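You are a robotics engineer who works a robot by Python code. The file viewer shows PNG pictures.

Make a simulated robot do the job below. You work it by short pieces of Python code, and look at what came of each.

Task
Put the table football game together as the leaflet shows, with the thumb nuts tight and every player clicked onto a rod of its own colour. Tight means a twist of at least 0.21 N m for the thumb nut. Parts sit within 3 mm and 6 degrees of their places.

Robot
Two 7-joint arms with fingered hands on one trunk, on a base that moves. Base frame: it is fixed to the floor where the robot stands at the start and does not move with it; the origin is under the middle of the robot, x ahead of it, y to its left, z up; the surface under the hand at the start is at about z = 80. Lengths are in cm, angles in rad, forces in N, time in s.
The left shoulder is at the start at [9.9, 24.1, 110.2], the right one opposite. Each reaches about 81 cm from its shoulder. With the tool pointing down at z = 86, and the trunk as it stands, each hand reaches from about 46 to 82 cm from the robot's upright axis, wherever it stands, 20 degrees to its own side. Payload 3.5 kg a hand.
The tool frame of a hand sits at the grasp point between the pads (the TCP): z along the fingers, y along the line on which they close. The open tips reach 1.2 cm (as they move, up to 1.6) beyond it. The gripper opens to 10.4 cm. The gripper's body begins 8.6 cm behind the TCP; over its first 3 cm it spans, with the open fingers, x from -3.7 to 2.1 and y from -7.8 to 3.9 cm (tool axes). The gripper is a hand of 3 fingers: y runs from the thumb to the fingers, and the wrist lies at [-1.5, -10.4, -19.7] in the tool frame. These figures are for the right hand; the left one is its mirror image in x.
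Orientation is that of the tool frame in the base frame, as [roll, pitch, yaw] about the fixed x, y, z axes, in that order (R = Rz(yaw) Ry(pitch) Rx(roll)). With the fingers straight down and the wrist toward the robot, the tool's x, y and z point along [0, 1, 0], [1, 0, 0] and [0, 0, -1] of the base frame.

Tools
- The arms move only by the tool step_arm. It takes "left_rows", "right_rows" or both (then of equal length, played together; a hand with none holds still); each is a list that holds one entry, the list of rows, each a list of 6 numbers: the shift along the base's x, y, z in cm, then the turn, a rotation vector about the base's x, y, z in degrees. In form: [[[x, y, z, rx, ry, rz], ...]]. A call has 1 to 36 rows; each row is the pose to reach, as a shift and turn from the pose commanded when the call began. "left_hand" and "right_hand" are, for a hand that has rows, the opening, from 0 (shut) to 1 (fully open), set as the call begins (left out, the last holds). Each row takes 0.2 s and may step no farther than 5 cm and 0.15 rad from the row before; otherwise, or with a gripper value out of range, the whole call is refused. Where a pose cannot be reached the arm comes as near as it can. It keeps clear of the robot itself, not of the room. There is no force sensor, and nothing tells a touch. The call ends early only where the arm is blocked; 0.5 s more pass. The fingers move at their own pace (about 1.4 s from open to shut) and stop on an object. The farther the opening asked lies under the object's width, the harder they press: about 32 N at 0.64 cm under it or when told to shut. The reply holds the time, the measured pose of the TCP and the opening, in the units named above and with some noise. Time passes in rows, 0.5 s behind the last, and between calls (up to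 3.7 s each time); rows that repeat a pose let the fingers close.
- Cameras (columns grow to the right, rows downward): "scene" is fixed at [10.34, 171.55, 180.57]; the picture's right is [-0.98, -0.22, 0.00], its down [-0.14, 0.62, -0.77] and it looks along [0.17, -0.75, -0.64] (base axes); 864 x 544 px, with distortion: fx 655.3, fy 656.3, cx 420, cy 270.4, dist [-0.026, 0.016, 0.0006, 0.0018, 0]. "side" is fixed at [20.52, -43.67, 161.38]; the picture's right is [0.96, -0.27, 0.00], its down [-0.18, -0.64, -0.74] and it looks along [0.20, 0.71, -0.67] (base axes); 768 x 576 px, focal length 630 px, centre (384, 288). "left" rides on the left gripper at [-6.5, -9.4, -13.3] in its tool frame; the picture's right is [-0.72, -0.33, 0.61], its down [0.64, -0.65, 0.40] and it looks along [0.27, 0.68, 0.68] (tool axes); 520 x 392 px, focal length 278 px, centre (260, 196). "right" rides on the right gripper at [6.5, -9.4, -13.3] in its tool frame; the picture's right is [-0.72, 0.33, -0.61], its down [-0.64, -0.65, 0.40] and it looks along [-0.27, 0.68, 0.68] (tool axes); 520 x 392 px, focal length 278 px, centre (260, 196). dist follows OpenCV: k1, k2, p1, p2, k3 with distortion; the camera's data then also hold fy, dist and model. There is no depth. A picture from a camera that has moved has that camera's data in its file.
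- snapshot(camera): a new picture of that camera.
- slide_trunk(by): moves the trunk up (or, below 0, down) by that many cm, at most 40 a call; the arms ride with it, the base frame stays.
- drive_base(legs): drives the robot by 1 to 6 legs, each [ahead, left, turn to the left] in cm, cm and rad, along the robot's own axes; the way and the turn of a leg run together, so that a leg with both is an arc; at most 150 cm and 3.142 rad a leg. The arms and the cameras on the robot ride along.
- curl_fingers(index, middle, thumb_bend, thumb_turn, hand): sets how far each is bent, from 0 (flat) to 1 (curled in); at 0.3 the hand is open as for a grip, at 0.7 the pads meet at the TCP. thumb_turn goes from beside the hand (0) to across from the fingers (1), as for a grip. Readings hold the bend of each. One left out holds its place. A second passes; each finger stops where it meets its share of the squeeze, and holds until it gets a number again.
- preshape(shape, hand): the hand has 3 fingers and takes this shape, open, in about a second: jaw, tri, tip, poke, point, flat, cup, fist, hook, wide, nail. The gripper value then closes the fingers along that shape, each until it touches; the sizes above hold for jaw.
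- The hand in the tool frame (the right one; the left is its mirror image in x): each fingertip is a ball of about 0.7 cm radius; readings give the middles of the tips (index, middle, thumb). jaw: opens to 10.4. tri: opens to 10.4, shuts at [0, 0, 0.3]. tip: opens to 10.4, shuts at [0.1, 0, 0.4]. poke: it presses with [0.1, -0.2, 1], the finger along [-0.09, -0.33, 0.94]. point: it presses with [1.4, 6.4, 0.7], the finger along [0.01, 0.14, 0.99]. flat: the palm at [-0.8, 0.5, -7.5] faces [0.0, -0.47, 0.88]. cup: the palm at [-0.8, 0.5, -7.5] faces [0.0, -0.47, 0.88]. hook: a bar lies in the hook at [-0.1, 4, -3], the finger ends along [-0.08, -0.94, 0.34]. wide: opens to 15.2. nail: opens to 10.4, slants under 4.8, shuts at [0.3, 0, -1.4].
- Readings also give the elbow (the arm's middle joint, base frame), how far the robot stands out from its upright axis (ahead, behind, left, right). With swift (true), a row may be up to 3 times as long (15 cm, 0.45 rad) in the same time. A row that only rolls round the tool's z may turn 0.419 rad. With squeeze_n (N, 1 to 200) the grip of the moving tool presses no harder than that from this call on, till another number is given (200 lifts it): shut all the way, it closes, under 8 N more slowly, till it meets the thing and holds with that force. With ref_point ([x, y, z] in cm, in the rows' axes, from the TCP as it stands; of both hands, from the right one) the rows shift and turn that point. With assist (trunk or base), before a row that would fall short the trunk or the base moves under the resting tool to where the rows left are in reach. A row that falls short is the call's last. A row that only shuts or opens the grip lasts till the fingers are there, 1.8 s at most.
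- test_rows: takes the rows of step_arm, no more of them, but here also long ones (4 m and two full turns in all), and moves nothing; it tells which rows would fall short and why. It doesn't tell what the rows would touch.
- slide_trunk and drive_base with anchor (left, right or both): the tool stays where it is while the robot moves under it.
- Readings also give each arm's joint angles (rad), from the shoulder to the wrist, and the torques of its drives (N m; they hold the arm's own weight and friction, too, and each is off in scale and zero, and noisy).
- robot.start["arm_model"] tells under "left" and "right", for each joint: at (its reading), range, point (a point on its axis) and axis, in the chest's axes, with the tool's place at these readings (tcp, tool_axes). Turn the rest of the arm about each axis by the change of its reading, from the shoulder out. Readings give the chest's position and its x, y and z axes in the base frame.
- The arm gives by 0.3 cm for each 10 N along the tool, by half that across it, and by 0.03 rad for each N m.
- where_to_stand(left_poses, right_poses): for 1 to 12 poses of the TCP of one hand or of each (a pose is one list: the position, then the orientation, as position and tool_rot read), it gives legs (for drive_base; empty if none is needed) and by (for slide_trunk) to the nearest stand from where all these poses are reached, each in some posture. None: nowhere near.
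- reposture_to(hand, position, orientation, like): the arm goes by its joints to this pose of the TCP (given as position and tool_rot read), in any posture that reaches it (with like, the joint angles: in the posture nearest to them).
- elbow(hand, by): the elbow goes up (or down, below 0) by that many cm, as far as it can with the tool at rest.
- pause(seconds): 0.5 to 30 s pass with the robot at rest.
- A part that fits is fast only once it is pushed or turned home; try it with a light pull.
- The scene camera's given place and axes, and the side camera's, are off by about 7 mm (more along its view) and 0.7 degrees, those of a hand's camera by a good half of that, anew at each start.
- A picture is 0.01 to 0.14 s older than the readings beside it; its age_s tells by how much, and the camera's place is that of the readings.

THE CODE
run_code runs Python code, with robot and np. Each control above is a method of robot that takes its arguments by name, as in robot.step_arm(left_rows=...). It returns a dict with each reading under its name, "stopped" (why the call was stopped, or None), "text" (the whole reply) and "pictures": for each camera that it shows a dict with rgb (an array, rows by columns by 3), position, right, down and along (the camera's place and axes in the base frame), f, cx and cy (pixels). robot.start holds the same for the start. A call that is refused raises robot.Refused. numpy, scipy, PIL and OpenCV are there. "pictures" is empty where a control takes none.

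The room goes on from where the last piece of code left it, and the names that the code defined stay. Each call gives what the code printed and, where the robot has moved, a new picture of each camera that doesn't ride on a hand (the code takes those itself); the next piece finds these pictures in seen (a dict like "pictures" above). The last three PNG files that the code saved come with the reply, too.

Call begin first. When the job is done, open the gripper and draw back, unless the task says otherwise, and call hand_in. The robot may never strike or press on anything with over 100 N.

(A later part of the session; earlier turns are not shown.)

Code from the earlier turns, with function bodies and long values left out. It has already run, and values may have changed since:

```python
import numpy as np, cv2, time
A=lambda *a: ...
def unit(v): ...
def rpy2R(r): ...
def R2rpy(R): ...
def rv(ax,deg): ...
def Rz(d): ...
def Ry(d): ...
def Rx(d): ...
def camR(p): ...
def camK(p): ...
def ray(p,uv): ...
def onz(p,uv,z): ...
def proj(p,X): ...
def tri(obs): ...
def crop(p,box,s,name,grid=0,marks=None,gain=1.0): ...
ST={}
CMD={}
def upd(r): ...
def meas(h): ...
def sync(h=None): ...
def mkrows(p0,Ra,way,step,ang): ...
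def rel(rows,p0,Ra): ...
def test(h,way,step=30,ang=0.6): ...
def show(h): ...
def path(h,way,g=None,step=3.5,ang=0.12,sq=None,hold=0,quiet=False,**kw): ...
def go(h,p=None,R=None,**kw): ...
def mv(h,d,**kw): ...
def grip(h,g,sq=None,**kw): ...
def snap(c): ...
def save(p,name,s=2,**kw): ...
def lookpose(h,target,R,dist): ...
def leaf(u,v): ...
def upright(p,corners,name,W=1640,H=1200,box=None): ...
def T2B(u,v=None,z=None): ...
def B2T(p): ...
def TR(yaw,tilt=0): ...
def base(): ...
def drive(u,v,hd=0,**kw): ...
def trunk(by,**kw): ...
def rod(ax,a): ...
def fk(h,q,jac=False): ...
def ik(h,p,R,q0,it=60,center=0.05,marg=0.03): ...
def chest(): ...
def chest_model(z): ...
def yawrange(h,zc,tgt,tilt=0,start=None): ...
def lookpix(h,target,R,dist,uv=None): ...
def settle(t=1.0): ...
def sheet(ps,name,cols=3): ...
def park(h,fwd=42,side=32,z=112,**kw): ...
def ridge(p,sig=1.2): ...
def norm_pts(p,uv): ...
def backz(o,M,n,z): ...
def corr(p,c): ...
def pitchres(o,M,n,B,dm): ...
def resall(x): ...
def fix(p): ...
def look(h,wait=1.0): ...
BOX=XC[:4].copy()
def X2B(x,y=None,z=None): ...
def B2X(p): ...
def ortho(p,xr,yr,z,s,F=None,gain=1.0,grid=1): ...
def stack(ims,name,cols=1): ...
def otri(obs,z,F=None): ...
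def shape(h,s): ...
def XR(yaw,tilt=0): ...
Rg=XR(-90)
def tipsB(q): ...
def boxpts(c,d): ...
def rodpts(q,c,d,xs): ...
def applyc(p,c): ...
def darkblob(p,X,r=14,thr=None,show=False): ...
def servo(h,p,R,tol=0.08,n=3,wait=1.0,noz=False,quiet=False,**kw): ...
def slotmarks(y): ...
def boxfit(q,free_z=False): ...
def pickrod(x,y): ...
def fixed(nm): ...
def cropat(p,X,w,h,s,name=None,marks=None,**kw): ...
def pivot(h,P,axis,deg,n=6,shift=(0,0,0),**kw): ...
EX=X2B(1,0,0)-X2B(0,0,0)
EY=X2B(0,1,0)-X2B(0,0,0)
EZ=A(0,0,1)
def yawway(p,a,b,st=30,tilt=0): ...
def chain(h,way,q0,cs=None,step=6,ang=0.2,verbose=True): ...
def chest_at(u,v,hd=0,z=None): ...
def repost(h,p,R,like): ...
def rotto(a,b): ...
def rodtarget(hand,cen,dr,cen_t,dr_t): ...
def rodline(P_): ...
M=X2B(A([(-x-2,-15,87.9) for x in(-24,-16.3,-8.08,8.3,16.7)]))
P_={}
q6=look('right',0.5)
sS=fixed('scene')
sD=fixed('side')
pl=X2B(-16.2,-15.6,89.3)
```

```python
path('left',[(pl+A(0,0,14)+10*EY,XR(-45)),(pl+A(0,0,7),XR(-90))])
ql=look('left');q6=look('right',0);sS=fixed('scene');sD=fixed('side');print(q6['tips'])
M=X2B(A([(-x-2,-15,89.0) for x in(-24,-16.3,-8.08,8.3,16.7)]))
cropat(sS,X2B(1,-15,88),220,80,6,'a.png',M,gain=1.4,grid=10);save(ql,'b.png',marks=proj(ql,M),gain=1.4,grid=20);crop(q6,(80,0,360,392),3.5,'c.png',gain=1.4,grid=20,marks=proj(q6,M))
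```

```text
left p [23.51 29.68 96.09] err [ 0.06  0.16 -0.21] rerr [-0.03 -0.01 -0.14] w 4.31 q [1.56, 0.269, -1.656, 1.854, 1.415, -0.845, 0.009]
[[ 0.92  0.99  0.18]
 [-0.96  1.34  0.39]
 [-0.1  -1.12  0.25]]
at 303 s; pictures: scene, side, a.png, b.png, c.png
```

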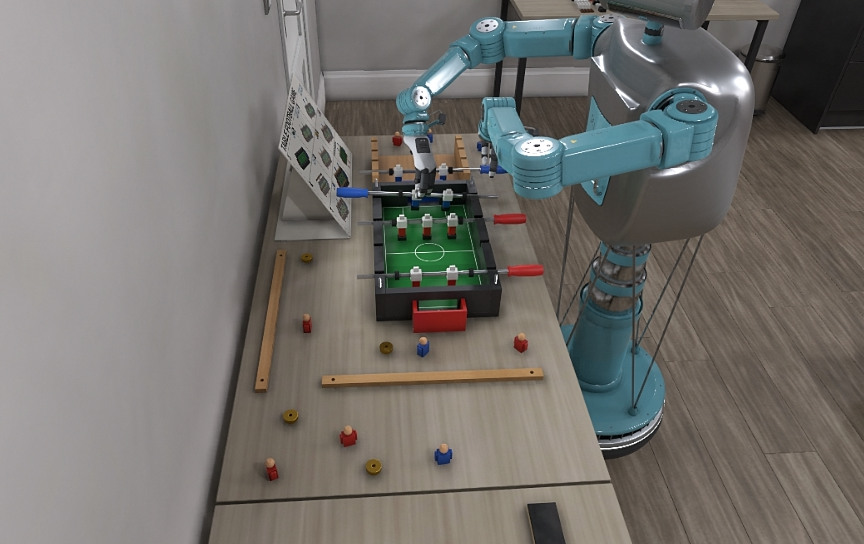

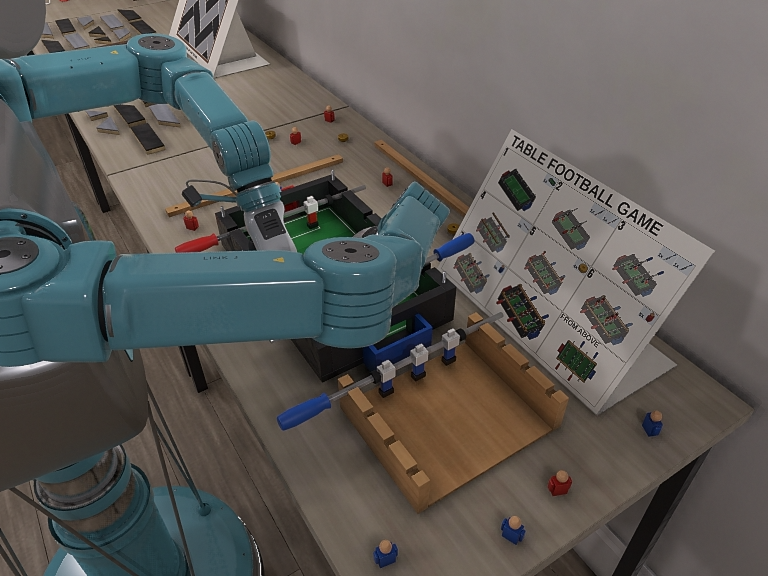

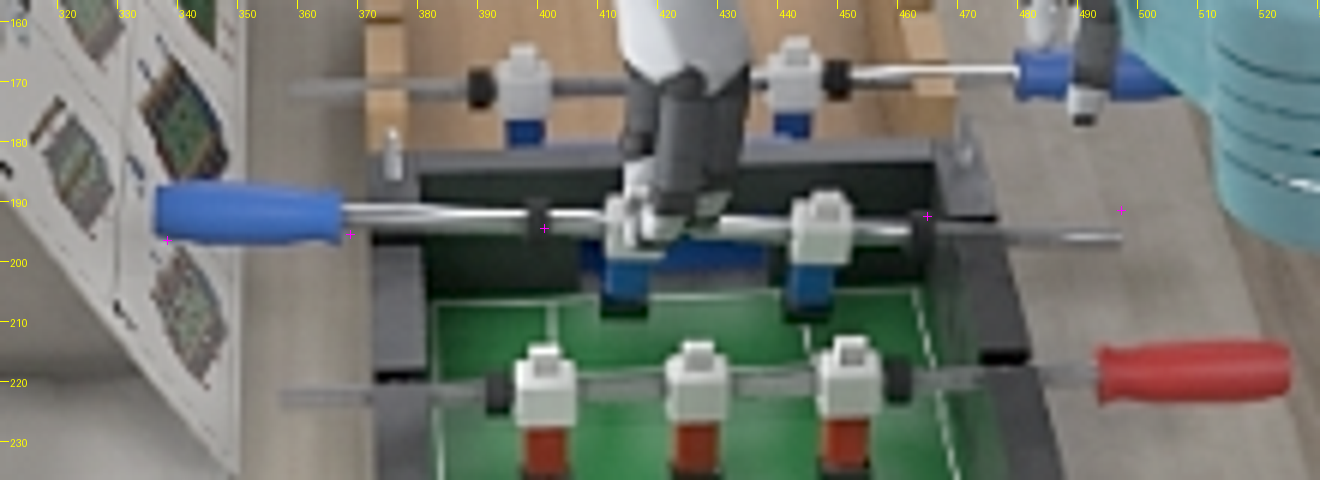

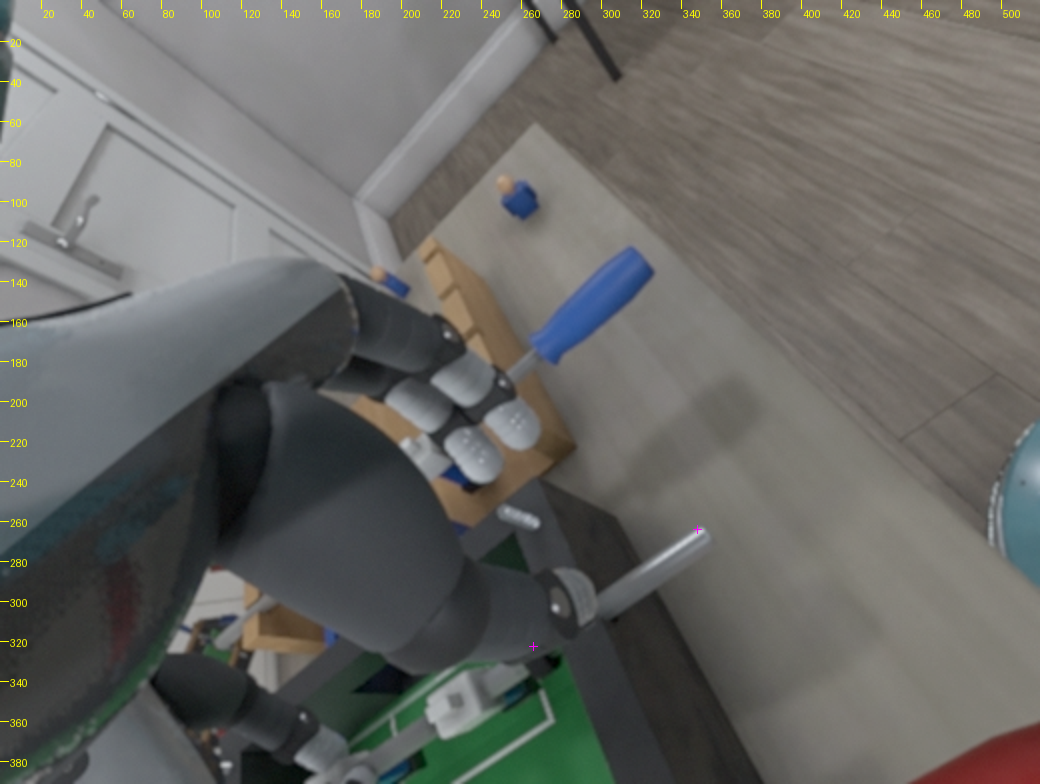

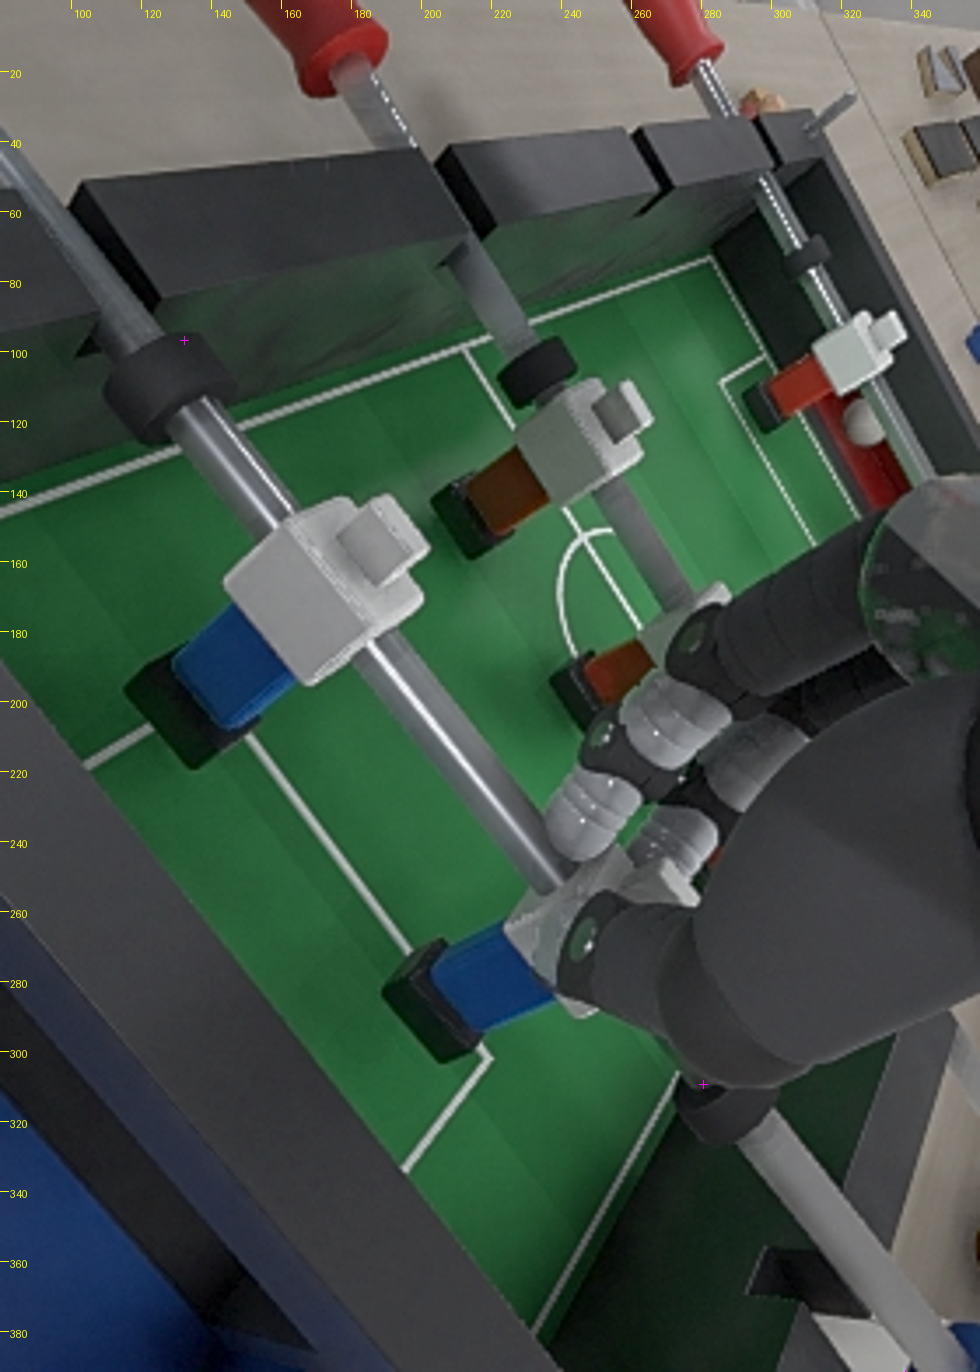

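```python
print(B2X(tri([(sS,(400,192.7)),(q6,(286.5,316))])[0]),B2X(tri([(sS,(464.3,194.7)),(q6,(128,110))])[0]),B2X(tri([(sS,(497,196)),(ql,(352,267))])[0]))
pivot('right',X2B(-13,-15,87.9),EY,4.0,n=5,shift=-0.3*EX)
q6=look('right',0.5);sS=fixed('scene');sD=fixed('side');print(q6['tips'])
M=X2B(A([(-x-2,-15,87.9) for x in(-24,-16.3,-8.08,8.3,16.7)]))
cropat(sS,X2B(1,-15,88),220,80,6,'a.png',M,gain=1.4,grid=10);cropat(sD,X2B(16,-15,88),120,80,8,'b.png',M,gain=1.4,grid=10);crop(q6,(80,0,360,392),3.5,'c.png',gain=1.4,grid=20,marks=proj(q6,M))
```

```text
[  6.39 -15.27  89.44] [-10.06 -15.19  88.23] [-18.63 -15.16  87.64]
right p [39.91 34.91 88.68] err [ 0.09 -0.05  0.02] rerr [-0.01 -0.02  0.35] w 1.23 q [1.515, 0.436, -1.766, 1.145, 2.185, -0.972, -1.386]
[[ 0.95  0.91  0.16]
 [-0.69  1.38  0.33]
 [-0.05 -1.17  0.21]]
at 305 s; pictures: scene, side, a.png, b.png, c.png
```

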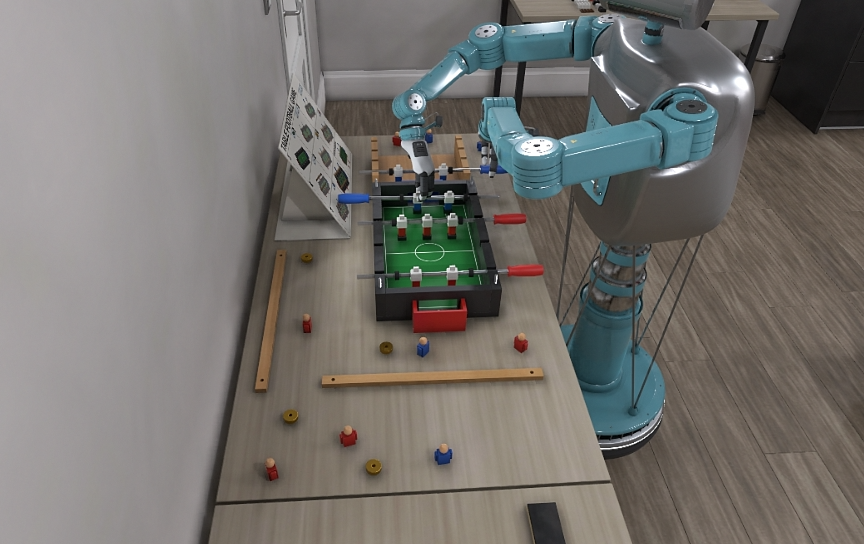

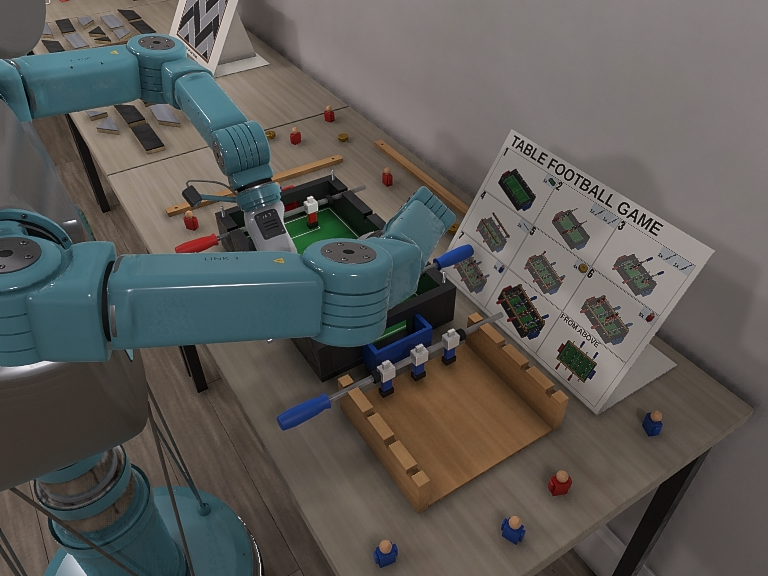

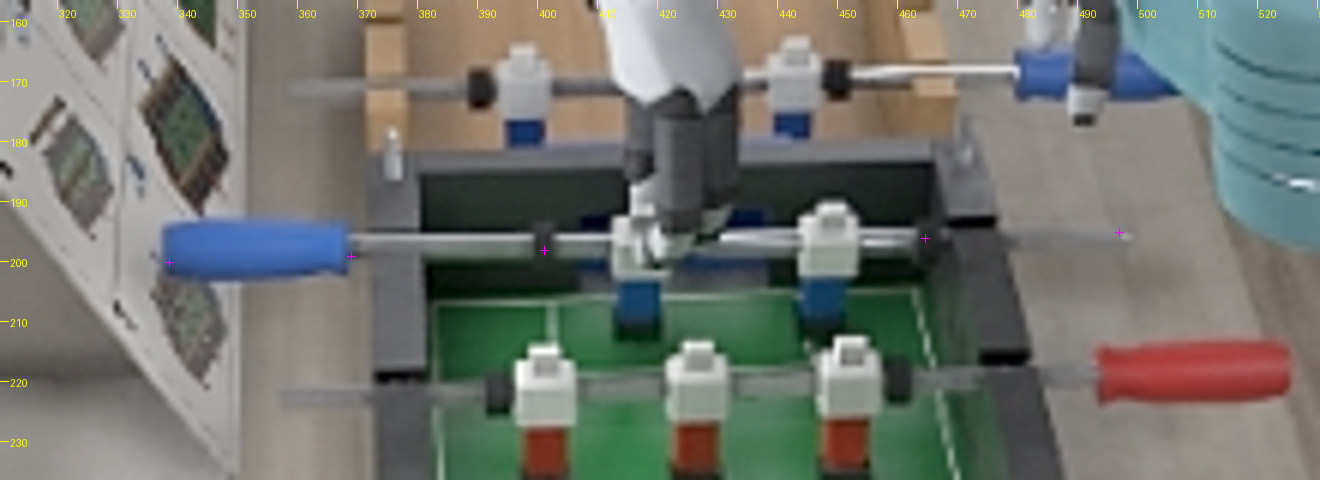

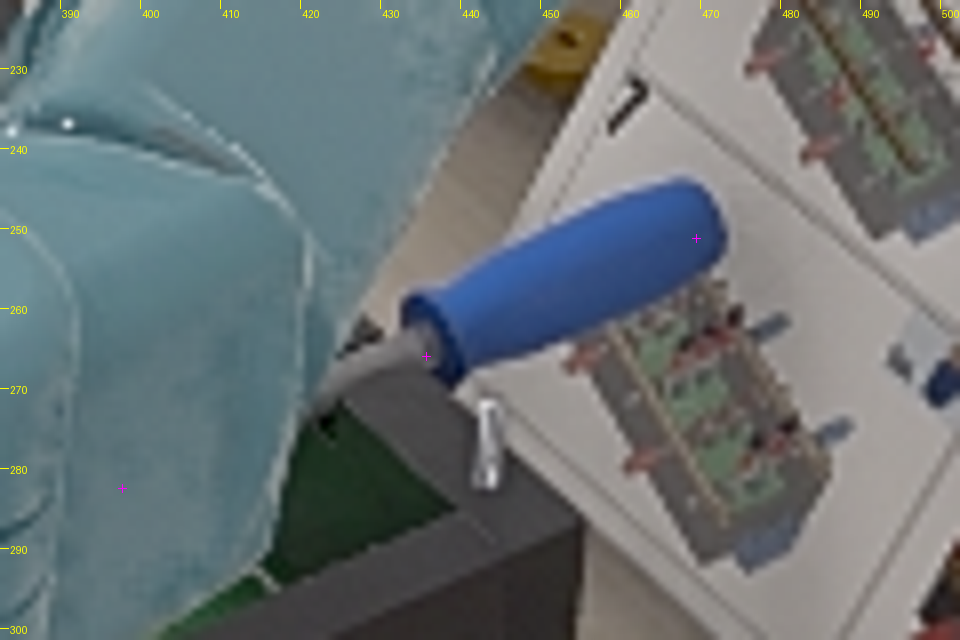

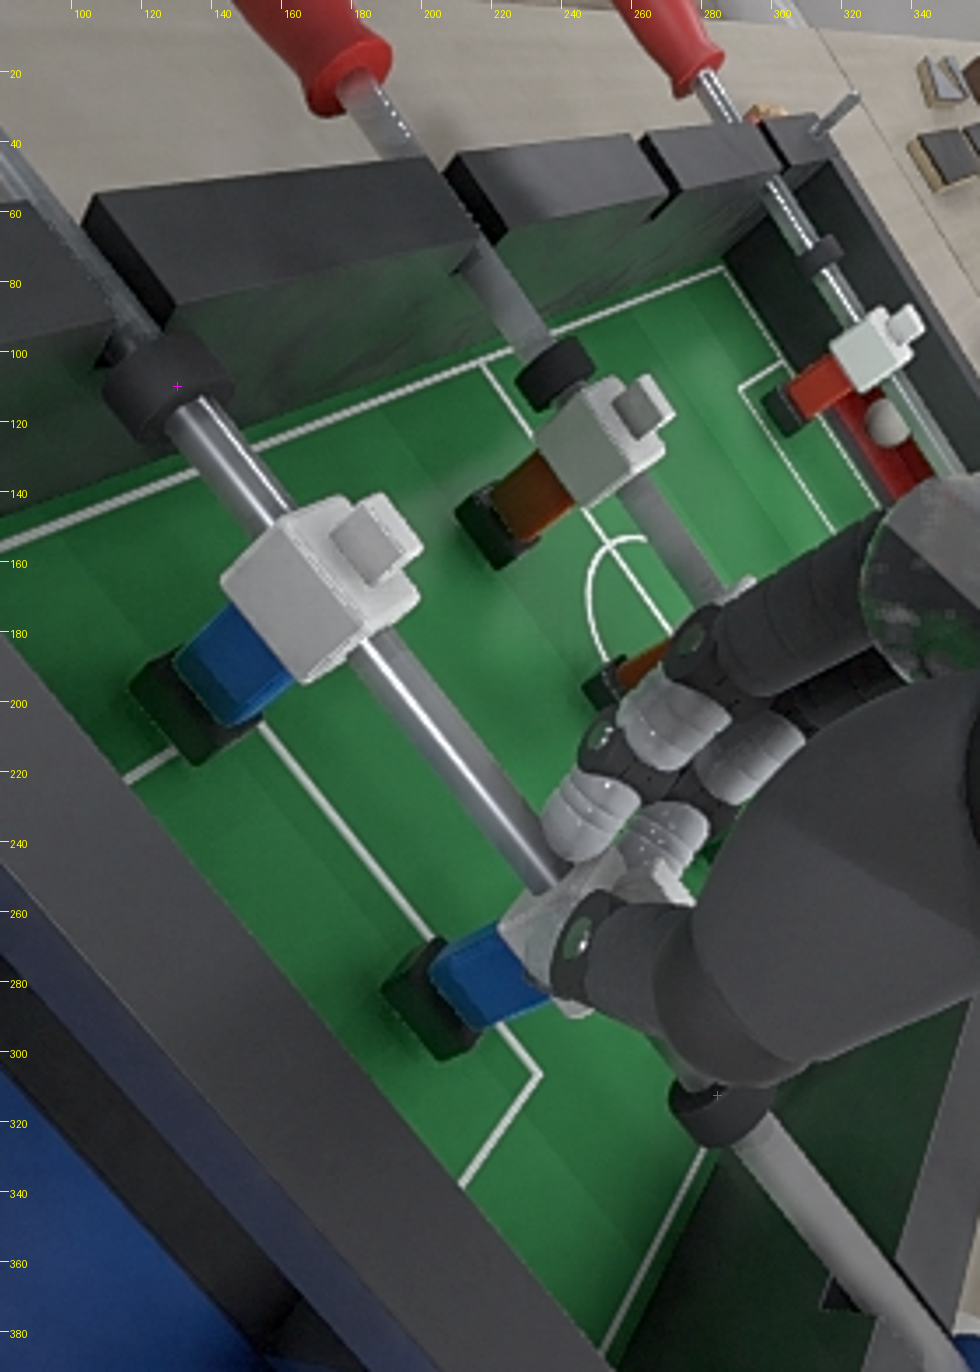

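```python
mv('right',(0,0,-0.3),step=0.2)
grip('right',0.33,hold=2,quiet=True)
mv('right',(0,0,12),step=2,quiet=True)
qa=look('right')
park('left',fwd=38,side=38,z=115)
p=X2B(-3.8,-25,102)
path('right',yawway(p,90,-60,30)+[(X2B(-5.95,-30.1,101),Rg)],quiet=True)
q=servo('right',X2B(-5.95,-30.1,90.5),Rg)
m=np.vstack([proj(q,X2B(boxpts((x,-30.1,87.0),(2.2,1.6,1.8)))) for x in(-5.95,0.1)]+[proj(q,tipsB(q))])
crop(q,(100,150,300,330),6,'a.png',marks=m,gain=1.2);save(qa,'b.png',gain=1.3)
```

```text
right p [39.9  35.03 88.35] err [ 0.08  0.07 -0.01] rerr [0.04 0.01 0.35] w 1.11 q [1.508, 0.431, -1.765, 1.133, 2.183, -0.974, -1.393]
left p [ 10.81  75.24 114.81] err [-0.09  0.18 -0.19] rerr [-0.08  0.07  0.01] w 4.31 q [1.946, 1.649, -1.323, 2.29, 1.504, -1.45, 0.648]
right servo at [ -5.97 -30.15  90.49] err [-0.   -0.05 -0.01] [-0.02  0.38  0.25] w 3.45 q [1.827, 0.438, -2.175, 1.73, 1.44, -1.635, 2.866]
at 326 s; pictures: scene, side, a.png, b.png
```

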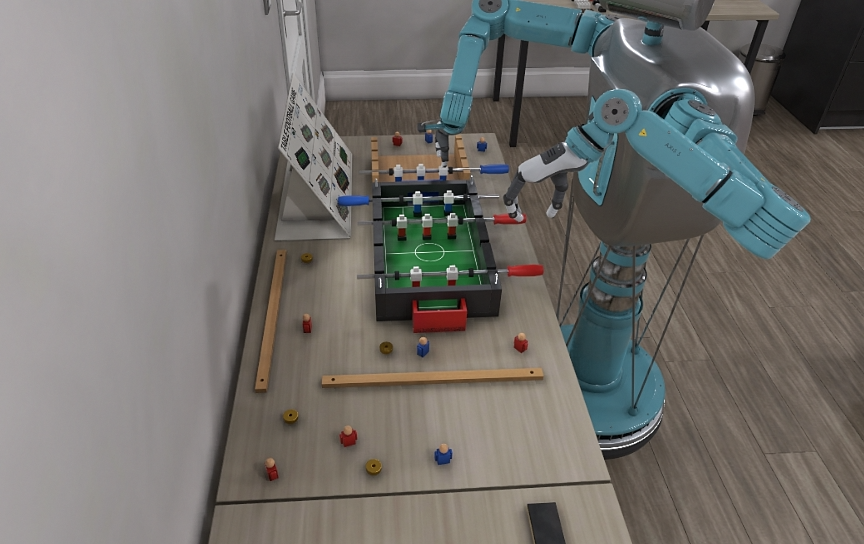

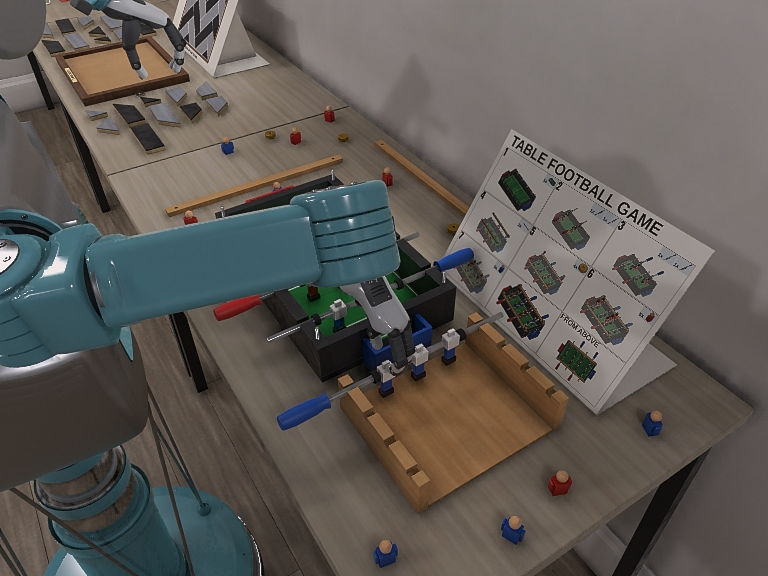

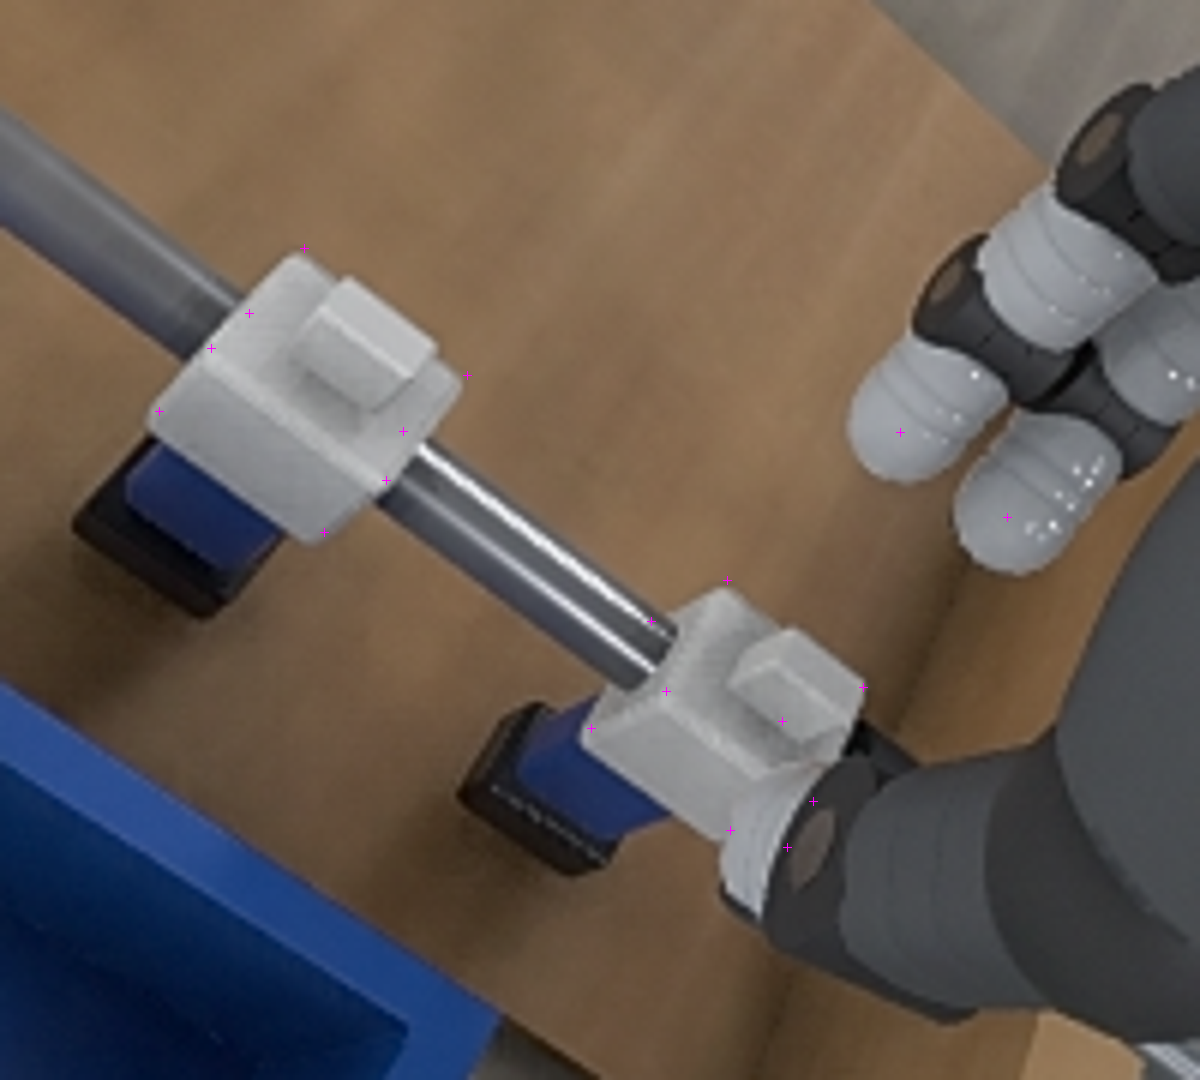

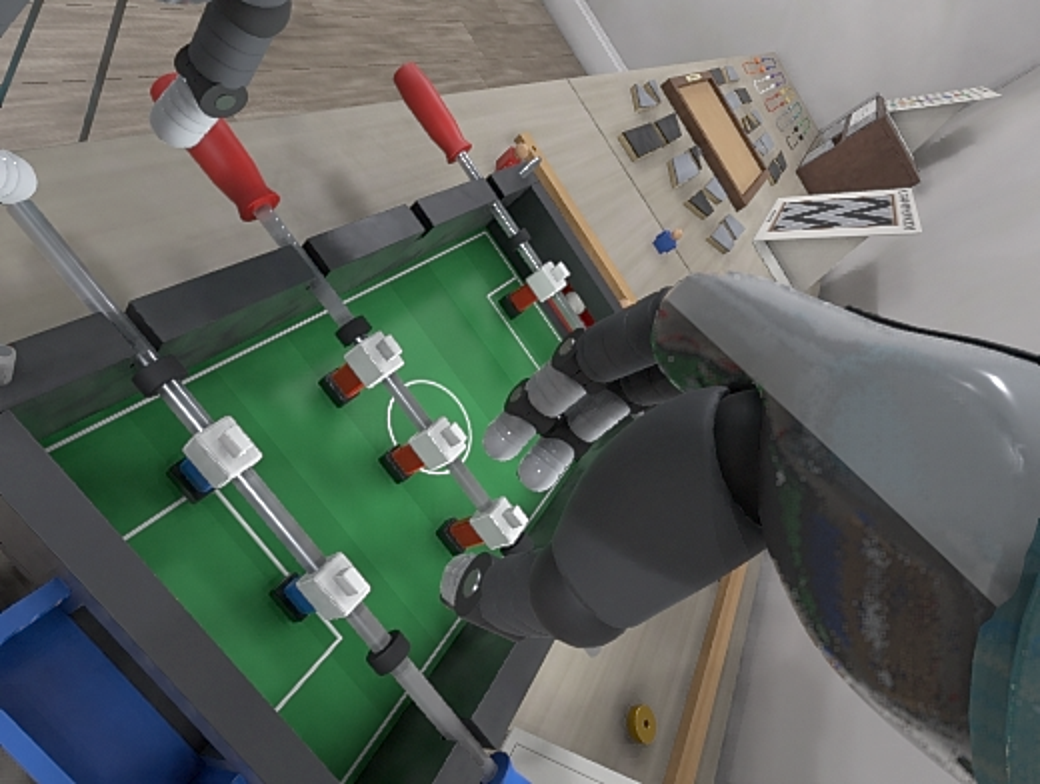

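```python
grip('right',0.27,quiet=True,hold=1)
servo('right',X2B(-5.97,-30.08,87.1),Rg,step=1.2,n=2,noz=True)
grip('right',0,sq=25,hold=3,quiet=True)
q1=look('right',0.5);print(q1['tips'],B2X(q1['hand'][0]),ST['right_gripper_width'])
mv('right',(0,0,2.0),step=0.7,quiet=True)
q2=look('right',2);print(q2['tips'],ST['right_gripper_width'])
sheet([q1,q2],'a.png',2)
```

```text
right servo at [ -5.92 -30.1   87.02] err [ 0.06 -0.   -0.08] [-0.04 -0.12 -0.22] w 2.76 q [1.724, 0.421, -2.168, 1.667, 1.367, -1.611, 2.885]
[[ 0.72  1.33  0.38]
 [-1.06  1.45  0.33]
 [-0.06 -1.33  0.31]] [ -5.9  -30.08  87.  ] 1.22
[[ 0.73  1.33  0.45]
 [-1.    1.41  0.43]
 [-0.04 -1.34  0.3 ]] 1.17
at 335 s; pictures: scene, side, a.png
```

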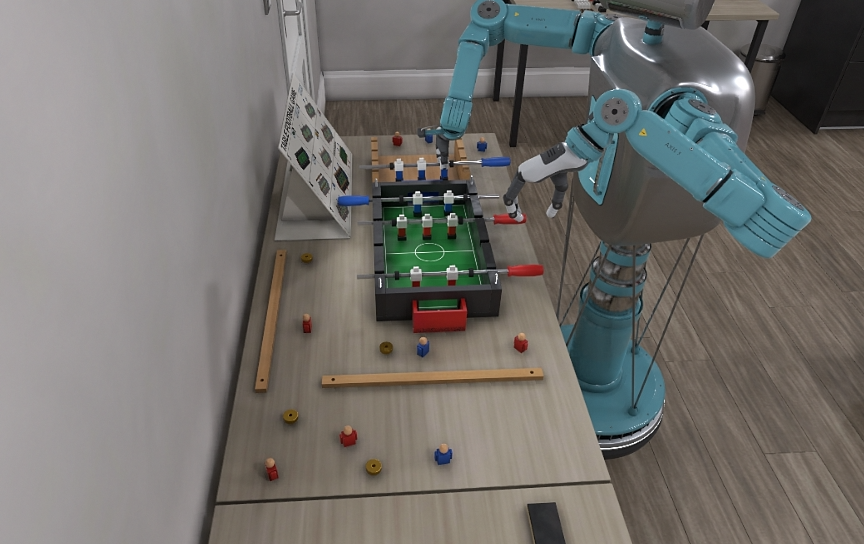

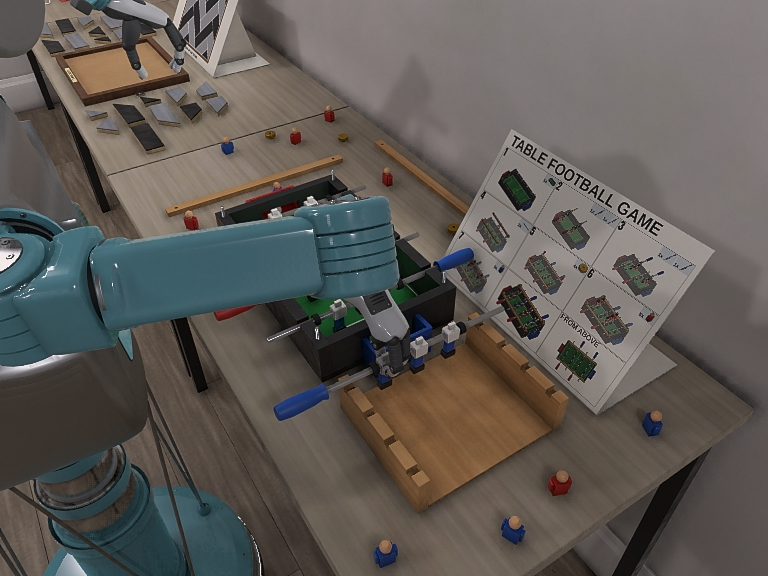

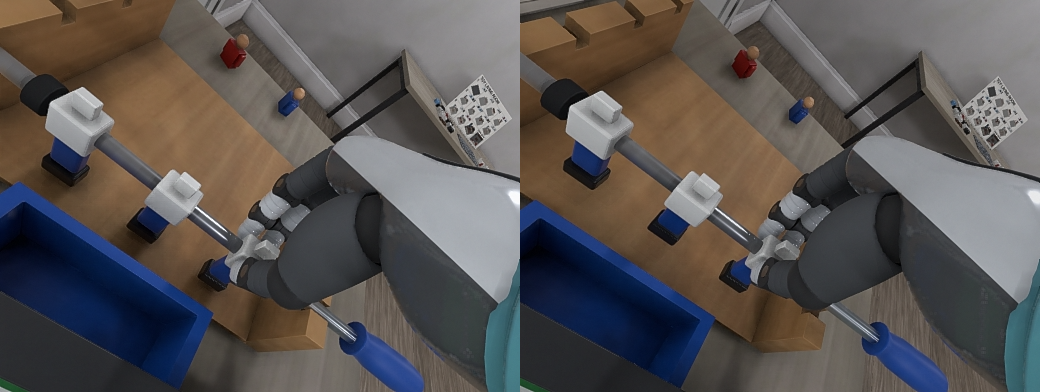

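```python
p=X2B(-4,-25,101)
path('right',[(X2B(-5.97,-30.08,101),Rg,2.5),(p,XR(-60))]+yawway(p,-60,60,30)+[(X2B(3,-17,101),XR(90))],ang=0.11)
qt=look('right',0.5)
drive(-4,50)
t=test('right',[(X2B(5.97,5,101),XR(90)),(X2B(5.97,5,87.5),XR(90))]);print(t)
go('right',X2B(5.97,5,99),XR(90))
q=look('right',0.5);sS=fixed('scene');sD=fixed('side');print(q['tips'])
M=X2B(A([(-x,5,99) for x in(-24,-16.3,-8.08,8.3,16.7)]))
cropat(sS,X2B(3,5,99),240,80,5.5,'a.png',M,gain=1.4,grid=10);cropat(sD,X2B(3,5,99),300,180,4,'b.png',M,gain=1.4,grid=20);save(q,'c.png',2.5,gain=1.4,grid=20,marks=proj(q,M))
```

```text
right p [ 42.27  33.69 100.76] err [ 0.02  0.03 -0.24] rerr [ 0.3  -0.09 -0.22] w 1.21 q [1.751, 0.525, -1.761, 1.232, 2.229, -1.051, -1.038]
base (array([-3.62, 49.23]), np.float64(-0.06963238217996448)) None
every row is in reach
right fingertips at the last pose, as now bent (base frame): [[37.7, 56.6, 87.1], [39.5, 57.1, 87.2], [39.3, 54.3, 87.2]]
right p [38.64 55.54 98.96] err [-0.18 -0.05 -0.04] rerr [ 0.21  0.   -0.16] w 1.21 q [1.691, 0.393, -1.735, 1.075, 2.222, -1.061, -1.079]
[[ 0.73  1.33  0.45]
 [-1.08  1.3   0.35]
 [-0.28 -1.34  0.31]]
at 347 s; pictures: scene, side, a.png, b.png, c.png
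```

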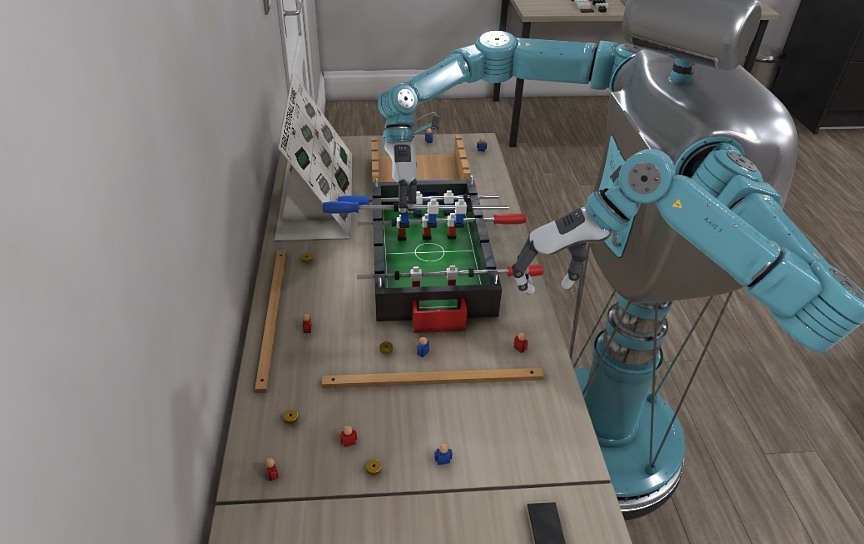

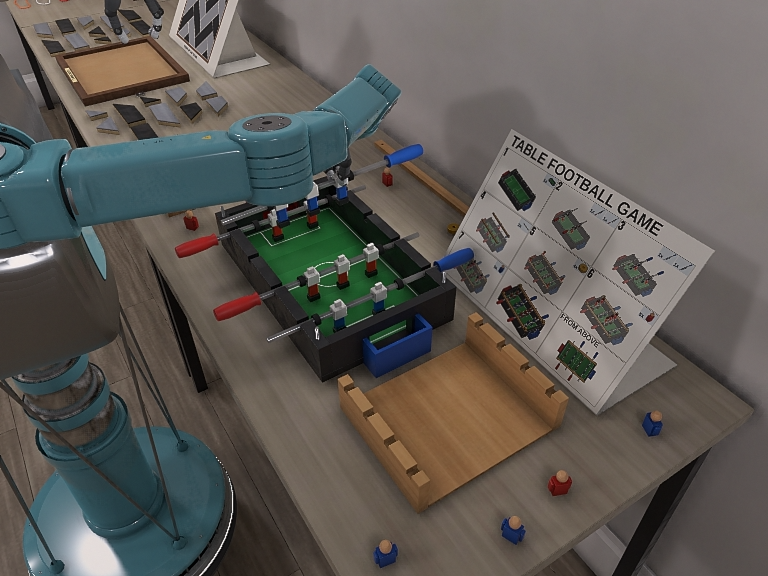

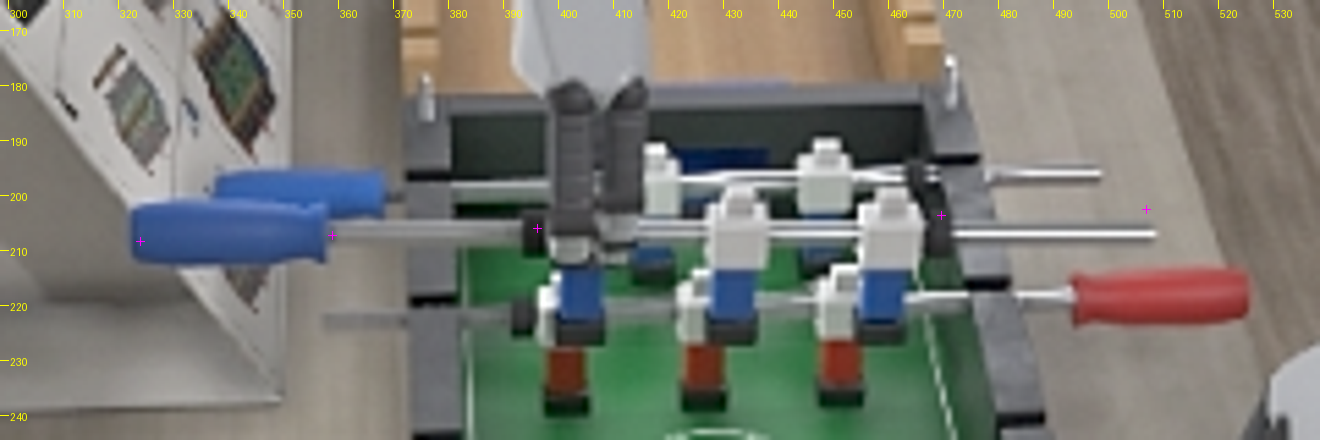

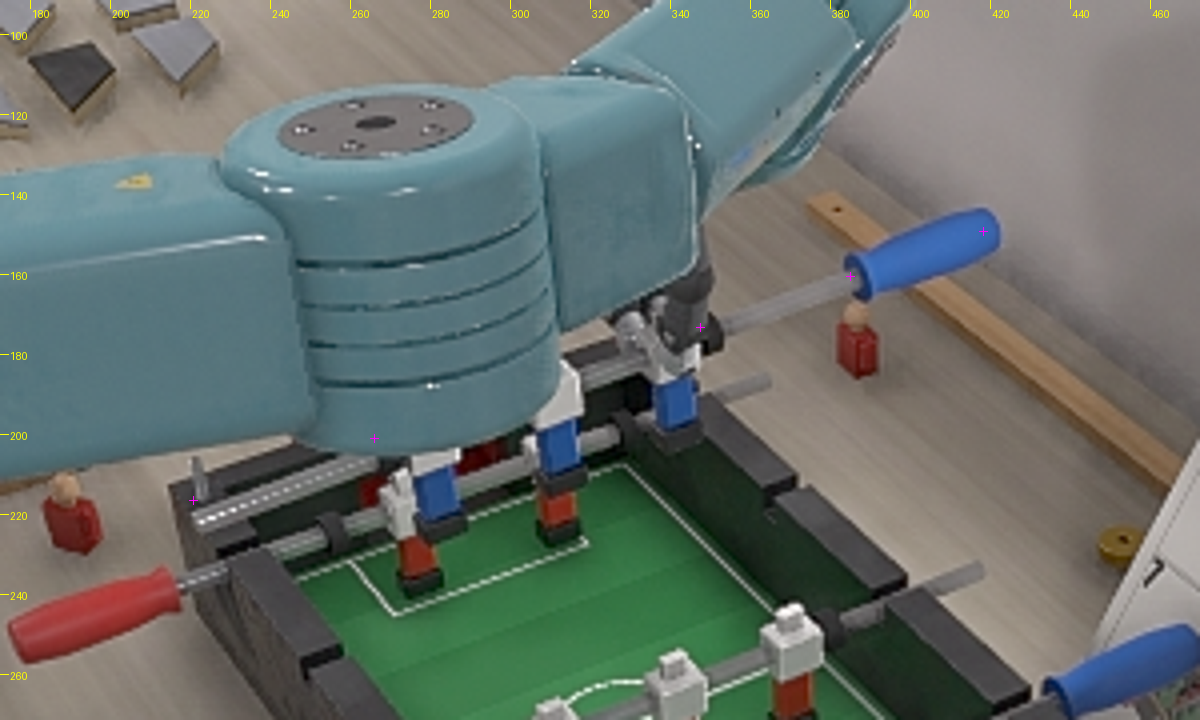

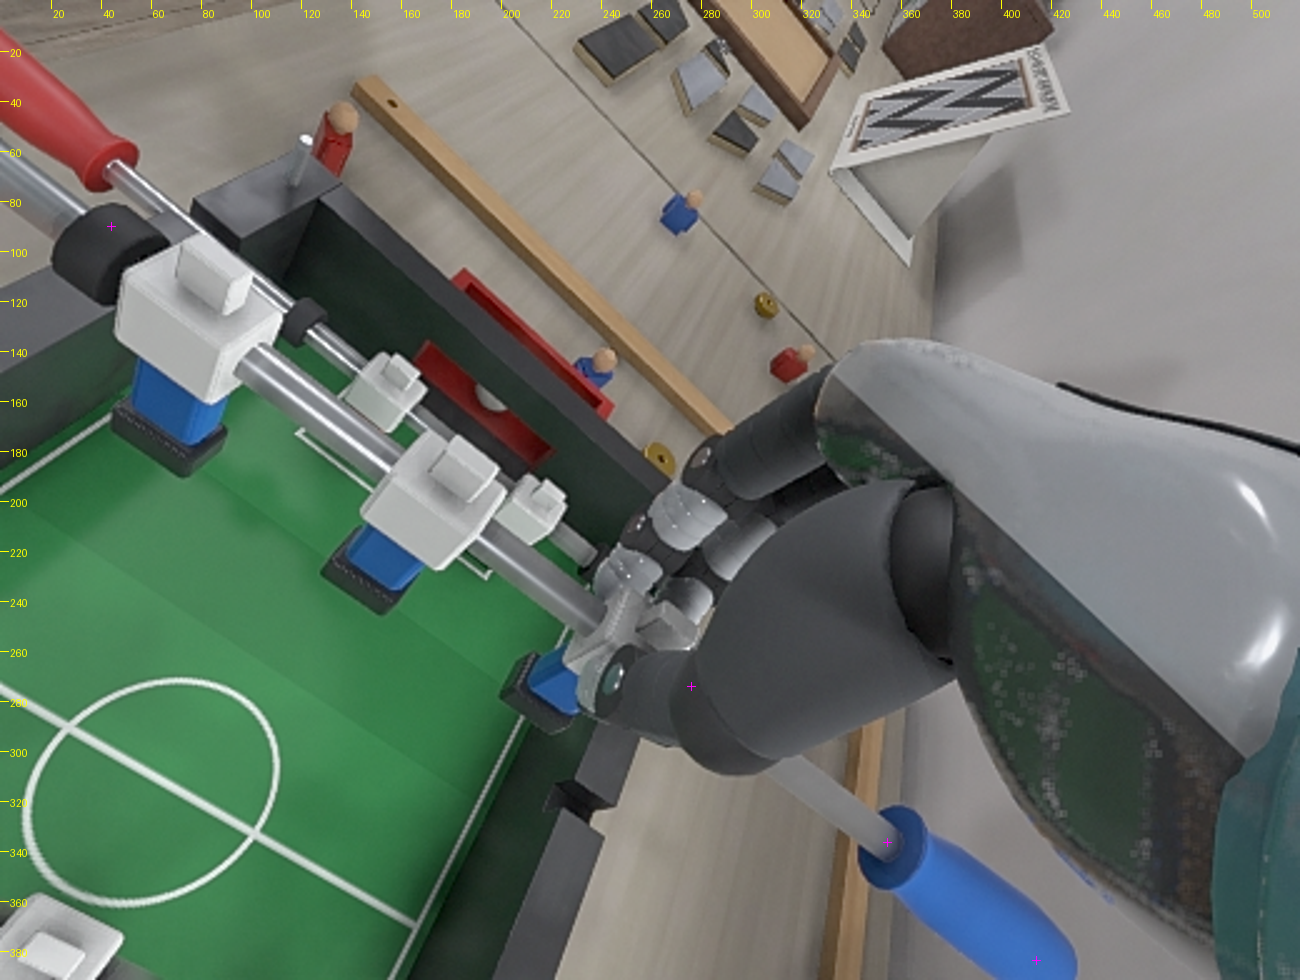

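```python
P_={}
for n,ob in dict(end=[(sS,(322.3,206.6)),(sD,(420.5,149.3))],fl=[(sS,(358,206.5)),(sD,(385.5,161)),(q,(355.5,338))],tip=[(sS,(508.5,207.5)),(sD,(221.7,221.8))],c2=[(sS,(469,206.6)),(q,(44,100))]).items():
    X,e=tri(ob);print(n,B2X(X),e);P_[n]=X
dr=unit(P_['end']+P_['fl']-P_['tip']-P_['c2']);c=np.mean(list(P_.values()),0);cen=c+dr*((P_['c2']-c)@dr+8.2)
print(B2X(cen),dr@Rz(BOX[3]))
pt,Rt=rodtarget(q['hand'],cen,dr,X2B(0,5,89.7),EX)
CMD['right']=q['hand']
path('right',[(pt+A(0,0,6),Rt,2),(pt,Rt,1.5)])
q=look('right',0.5);sS=fixed('scene');sD=fixed('side');print(q['tips']);boxfit(q,True)
M=X2B(A([(-x,5,89.7) for x in(-24.1,-16.3,-8.2,8.2,16.6)]))
cropat(sS,X2B(3,5,89),240,80,5.5,'a.png',M,gain=1.4,grid=10);cropat(sD,X2B(3,5,89),240,140,5,'b.png',M,gain=1.4,grid=20);save(q,'c.png',2.5,gain=1.4,grid=20,marks=proj(q,M))
```

```text
end [24.29  4.61 99.18] [0.09 0.09]
fl [16.41  4.89 99.04] [0.14 0.1  0.04]
tip [-16.91   5.21  97.83] [0.21 0.21]
c2 [-8.22  5.03 98.26] [0.03 0.03]
[-0.02  4.98 98.45] [ 1.   -0.01  0.03]
right p [38.77 55.58 90.06] err [ 0.12 -0.05  0.05] rerr [-0.42 -0.07  0.32] w 1.21 q [1.513, 0.293, -1.733, 0.864, 2.227, -1.045, -1.25]
[[ 0.86  1.18  0.35]
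 [-0.78  1.32  0.29]
 [-0.23 -1.41  0.28]]
boxfit dxyz [-0.17  0.06  0.09] dth 0.12 n 807 res 0.023
at 349 s; pictures: scene, side, a.png, b.png, c.png
```

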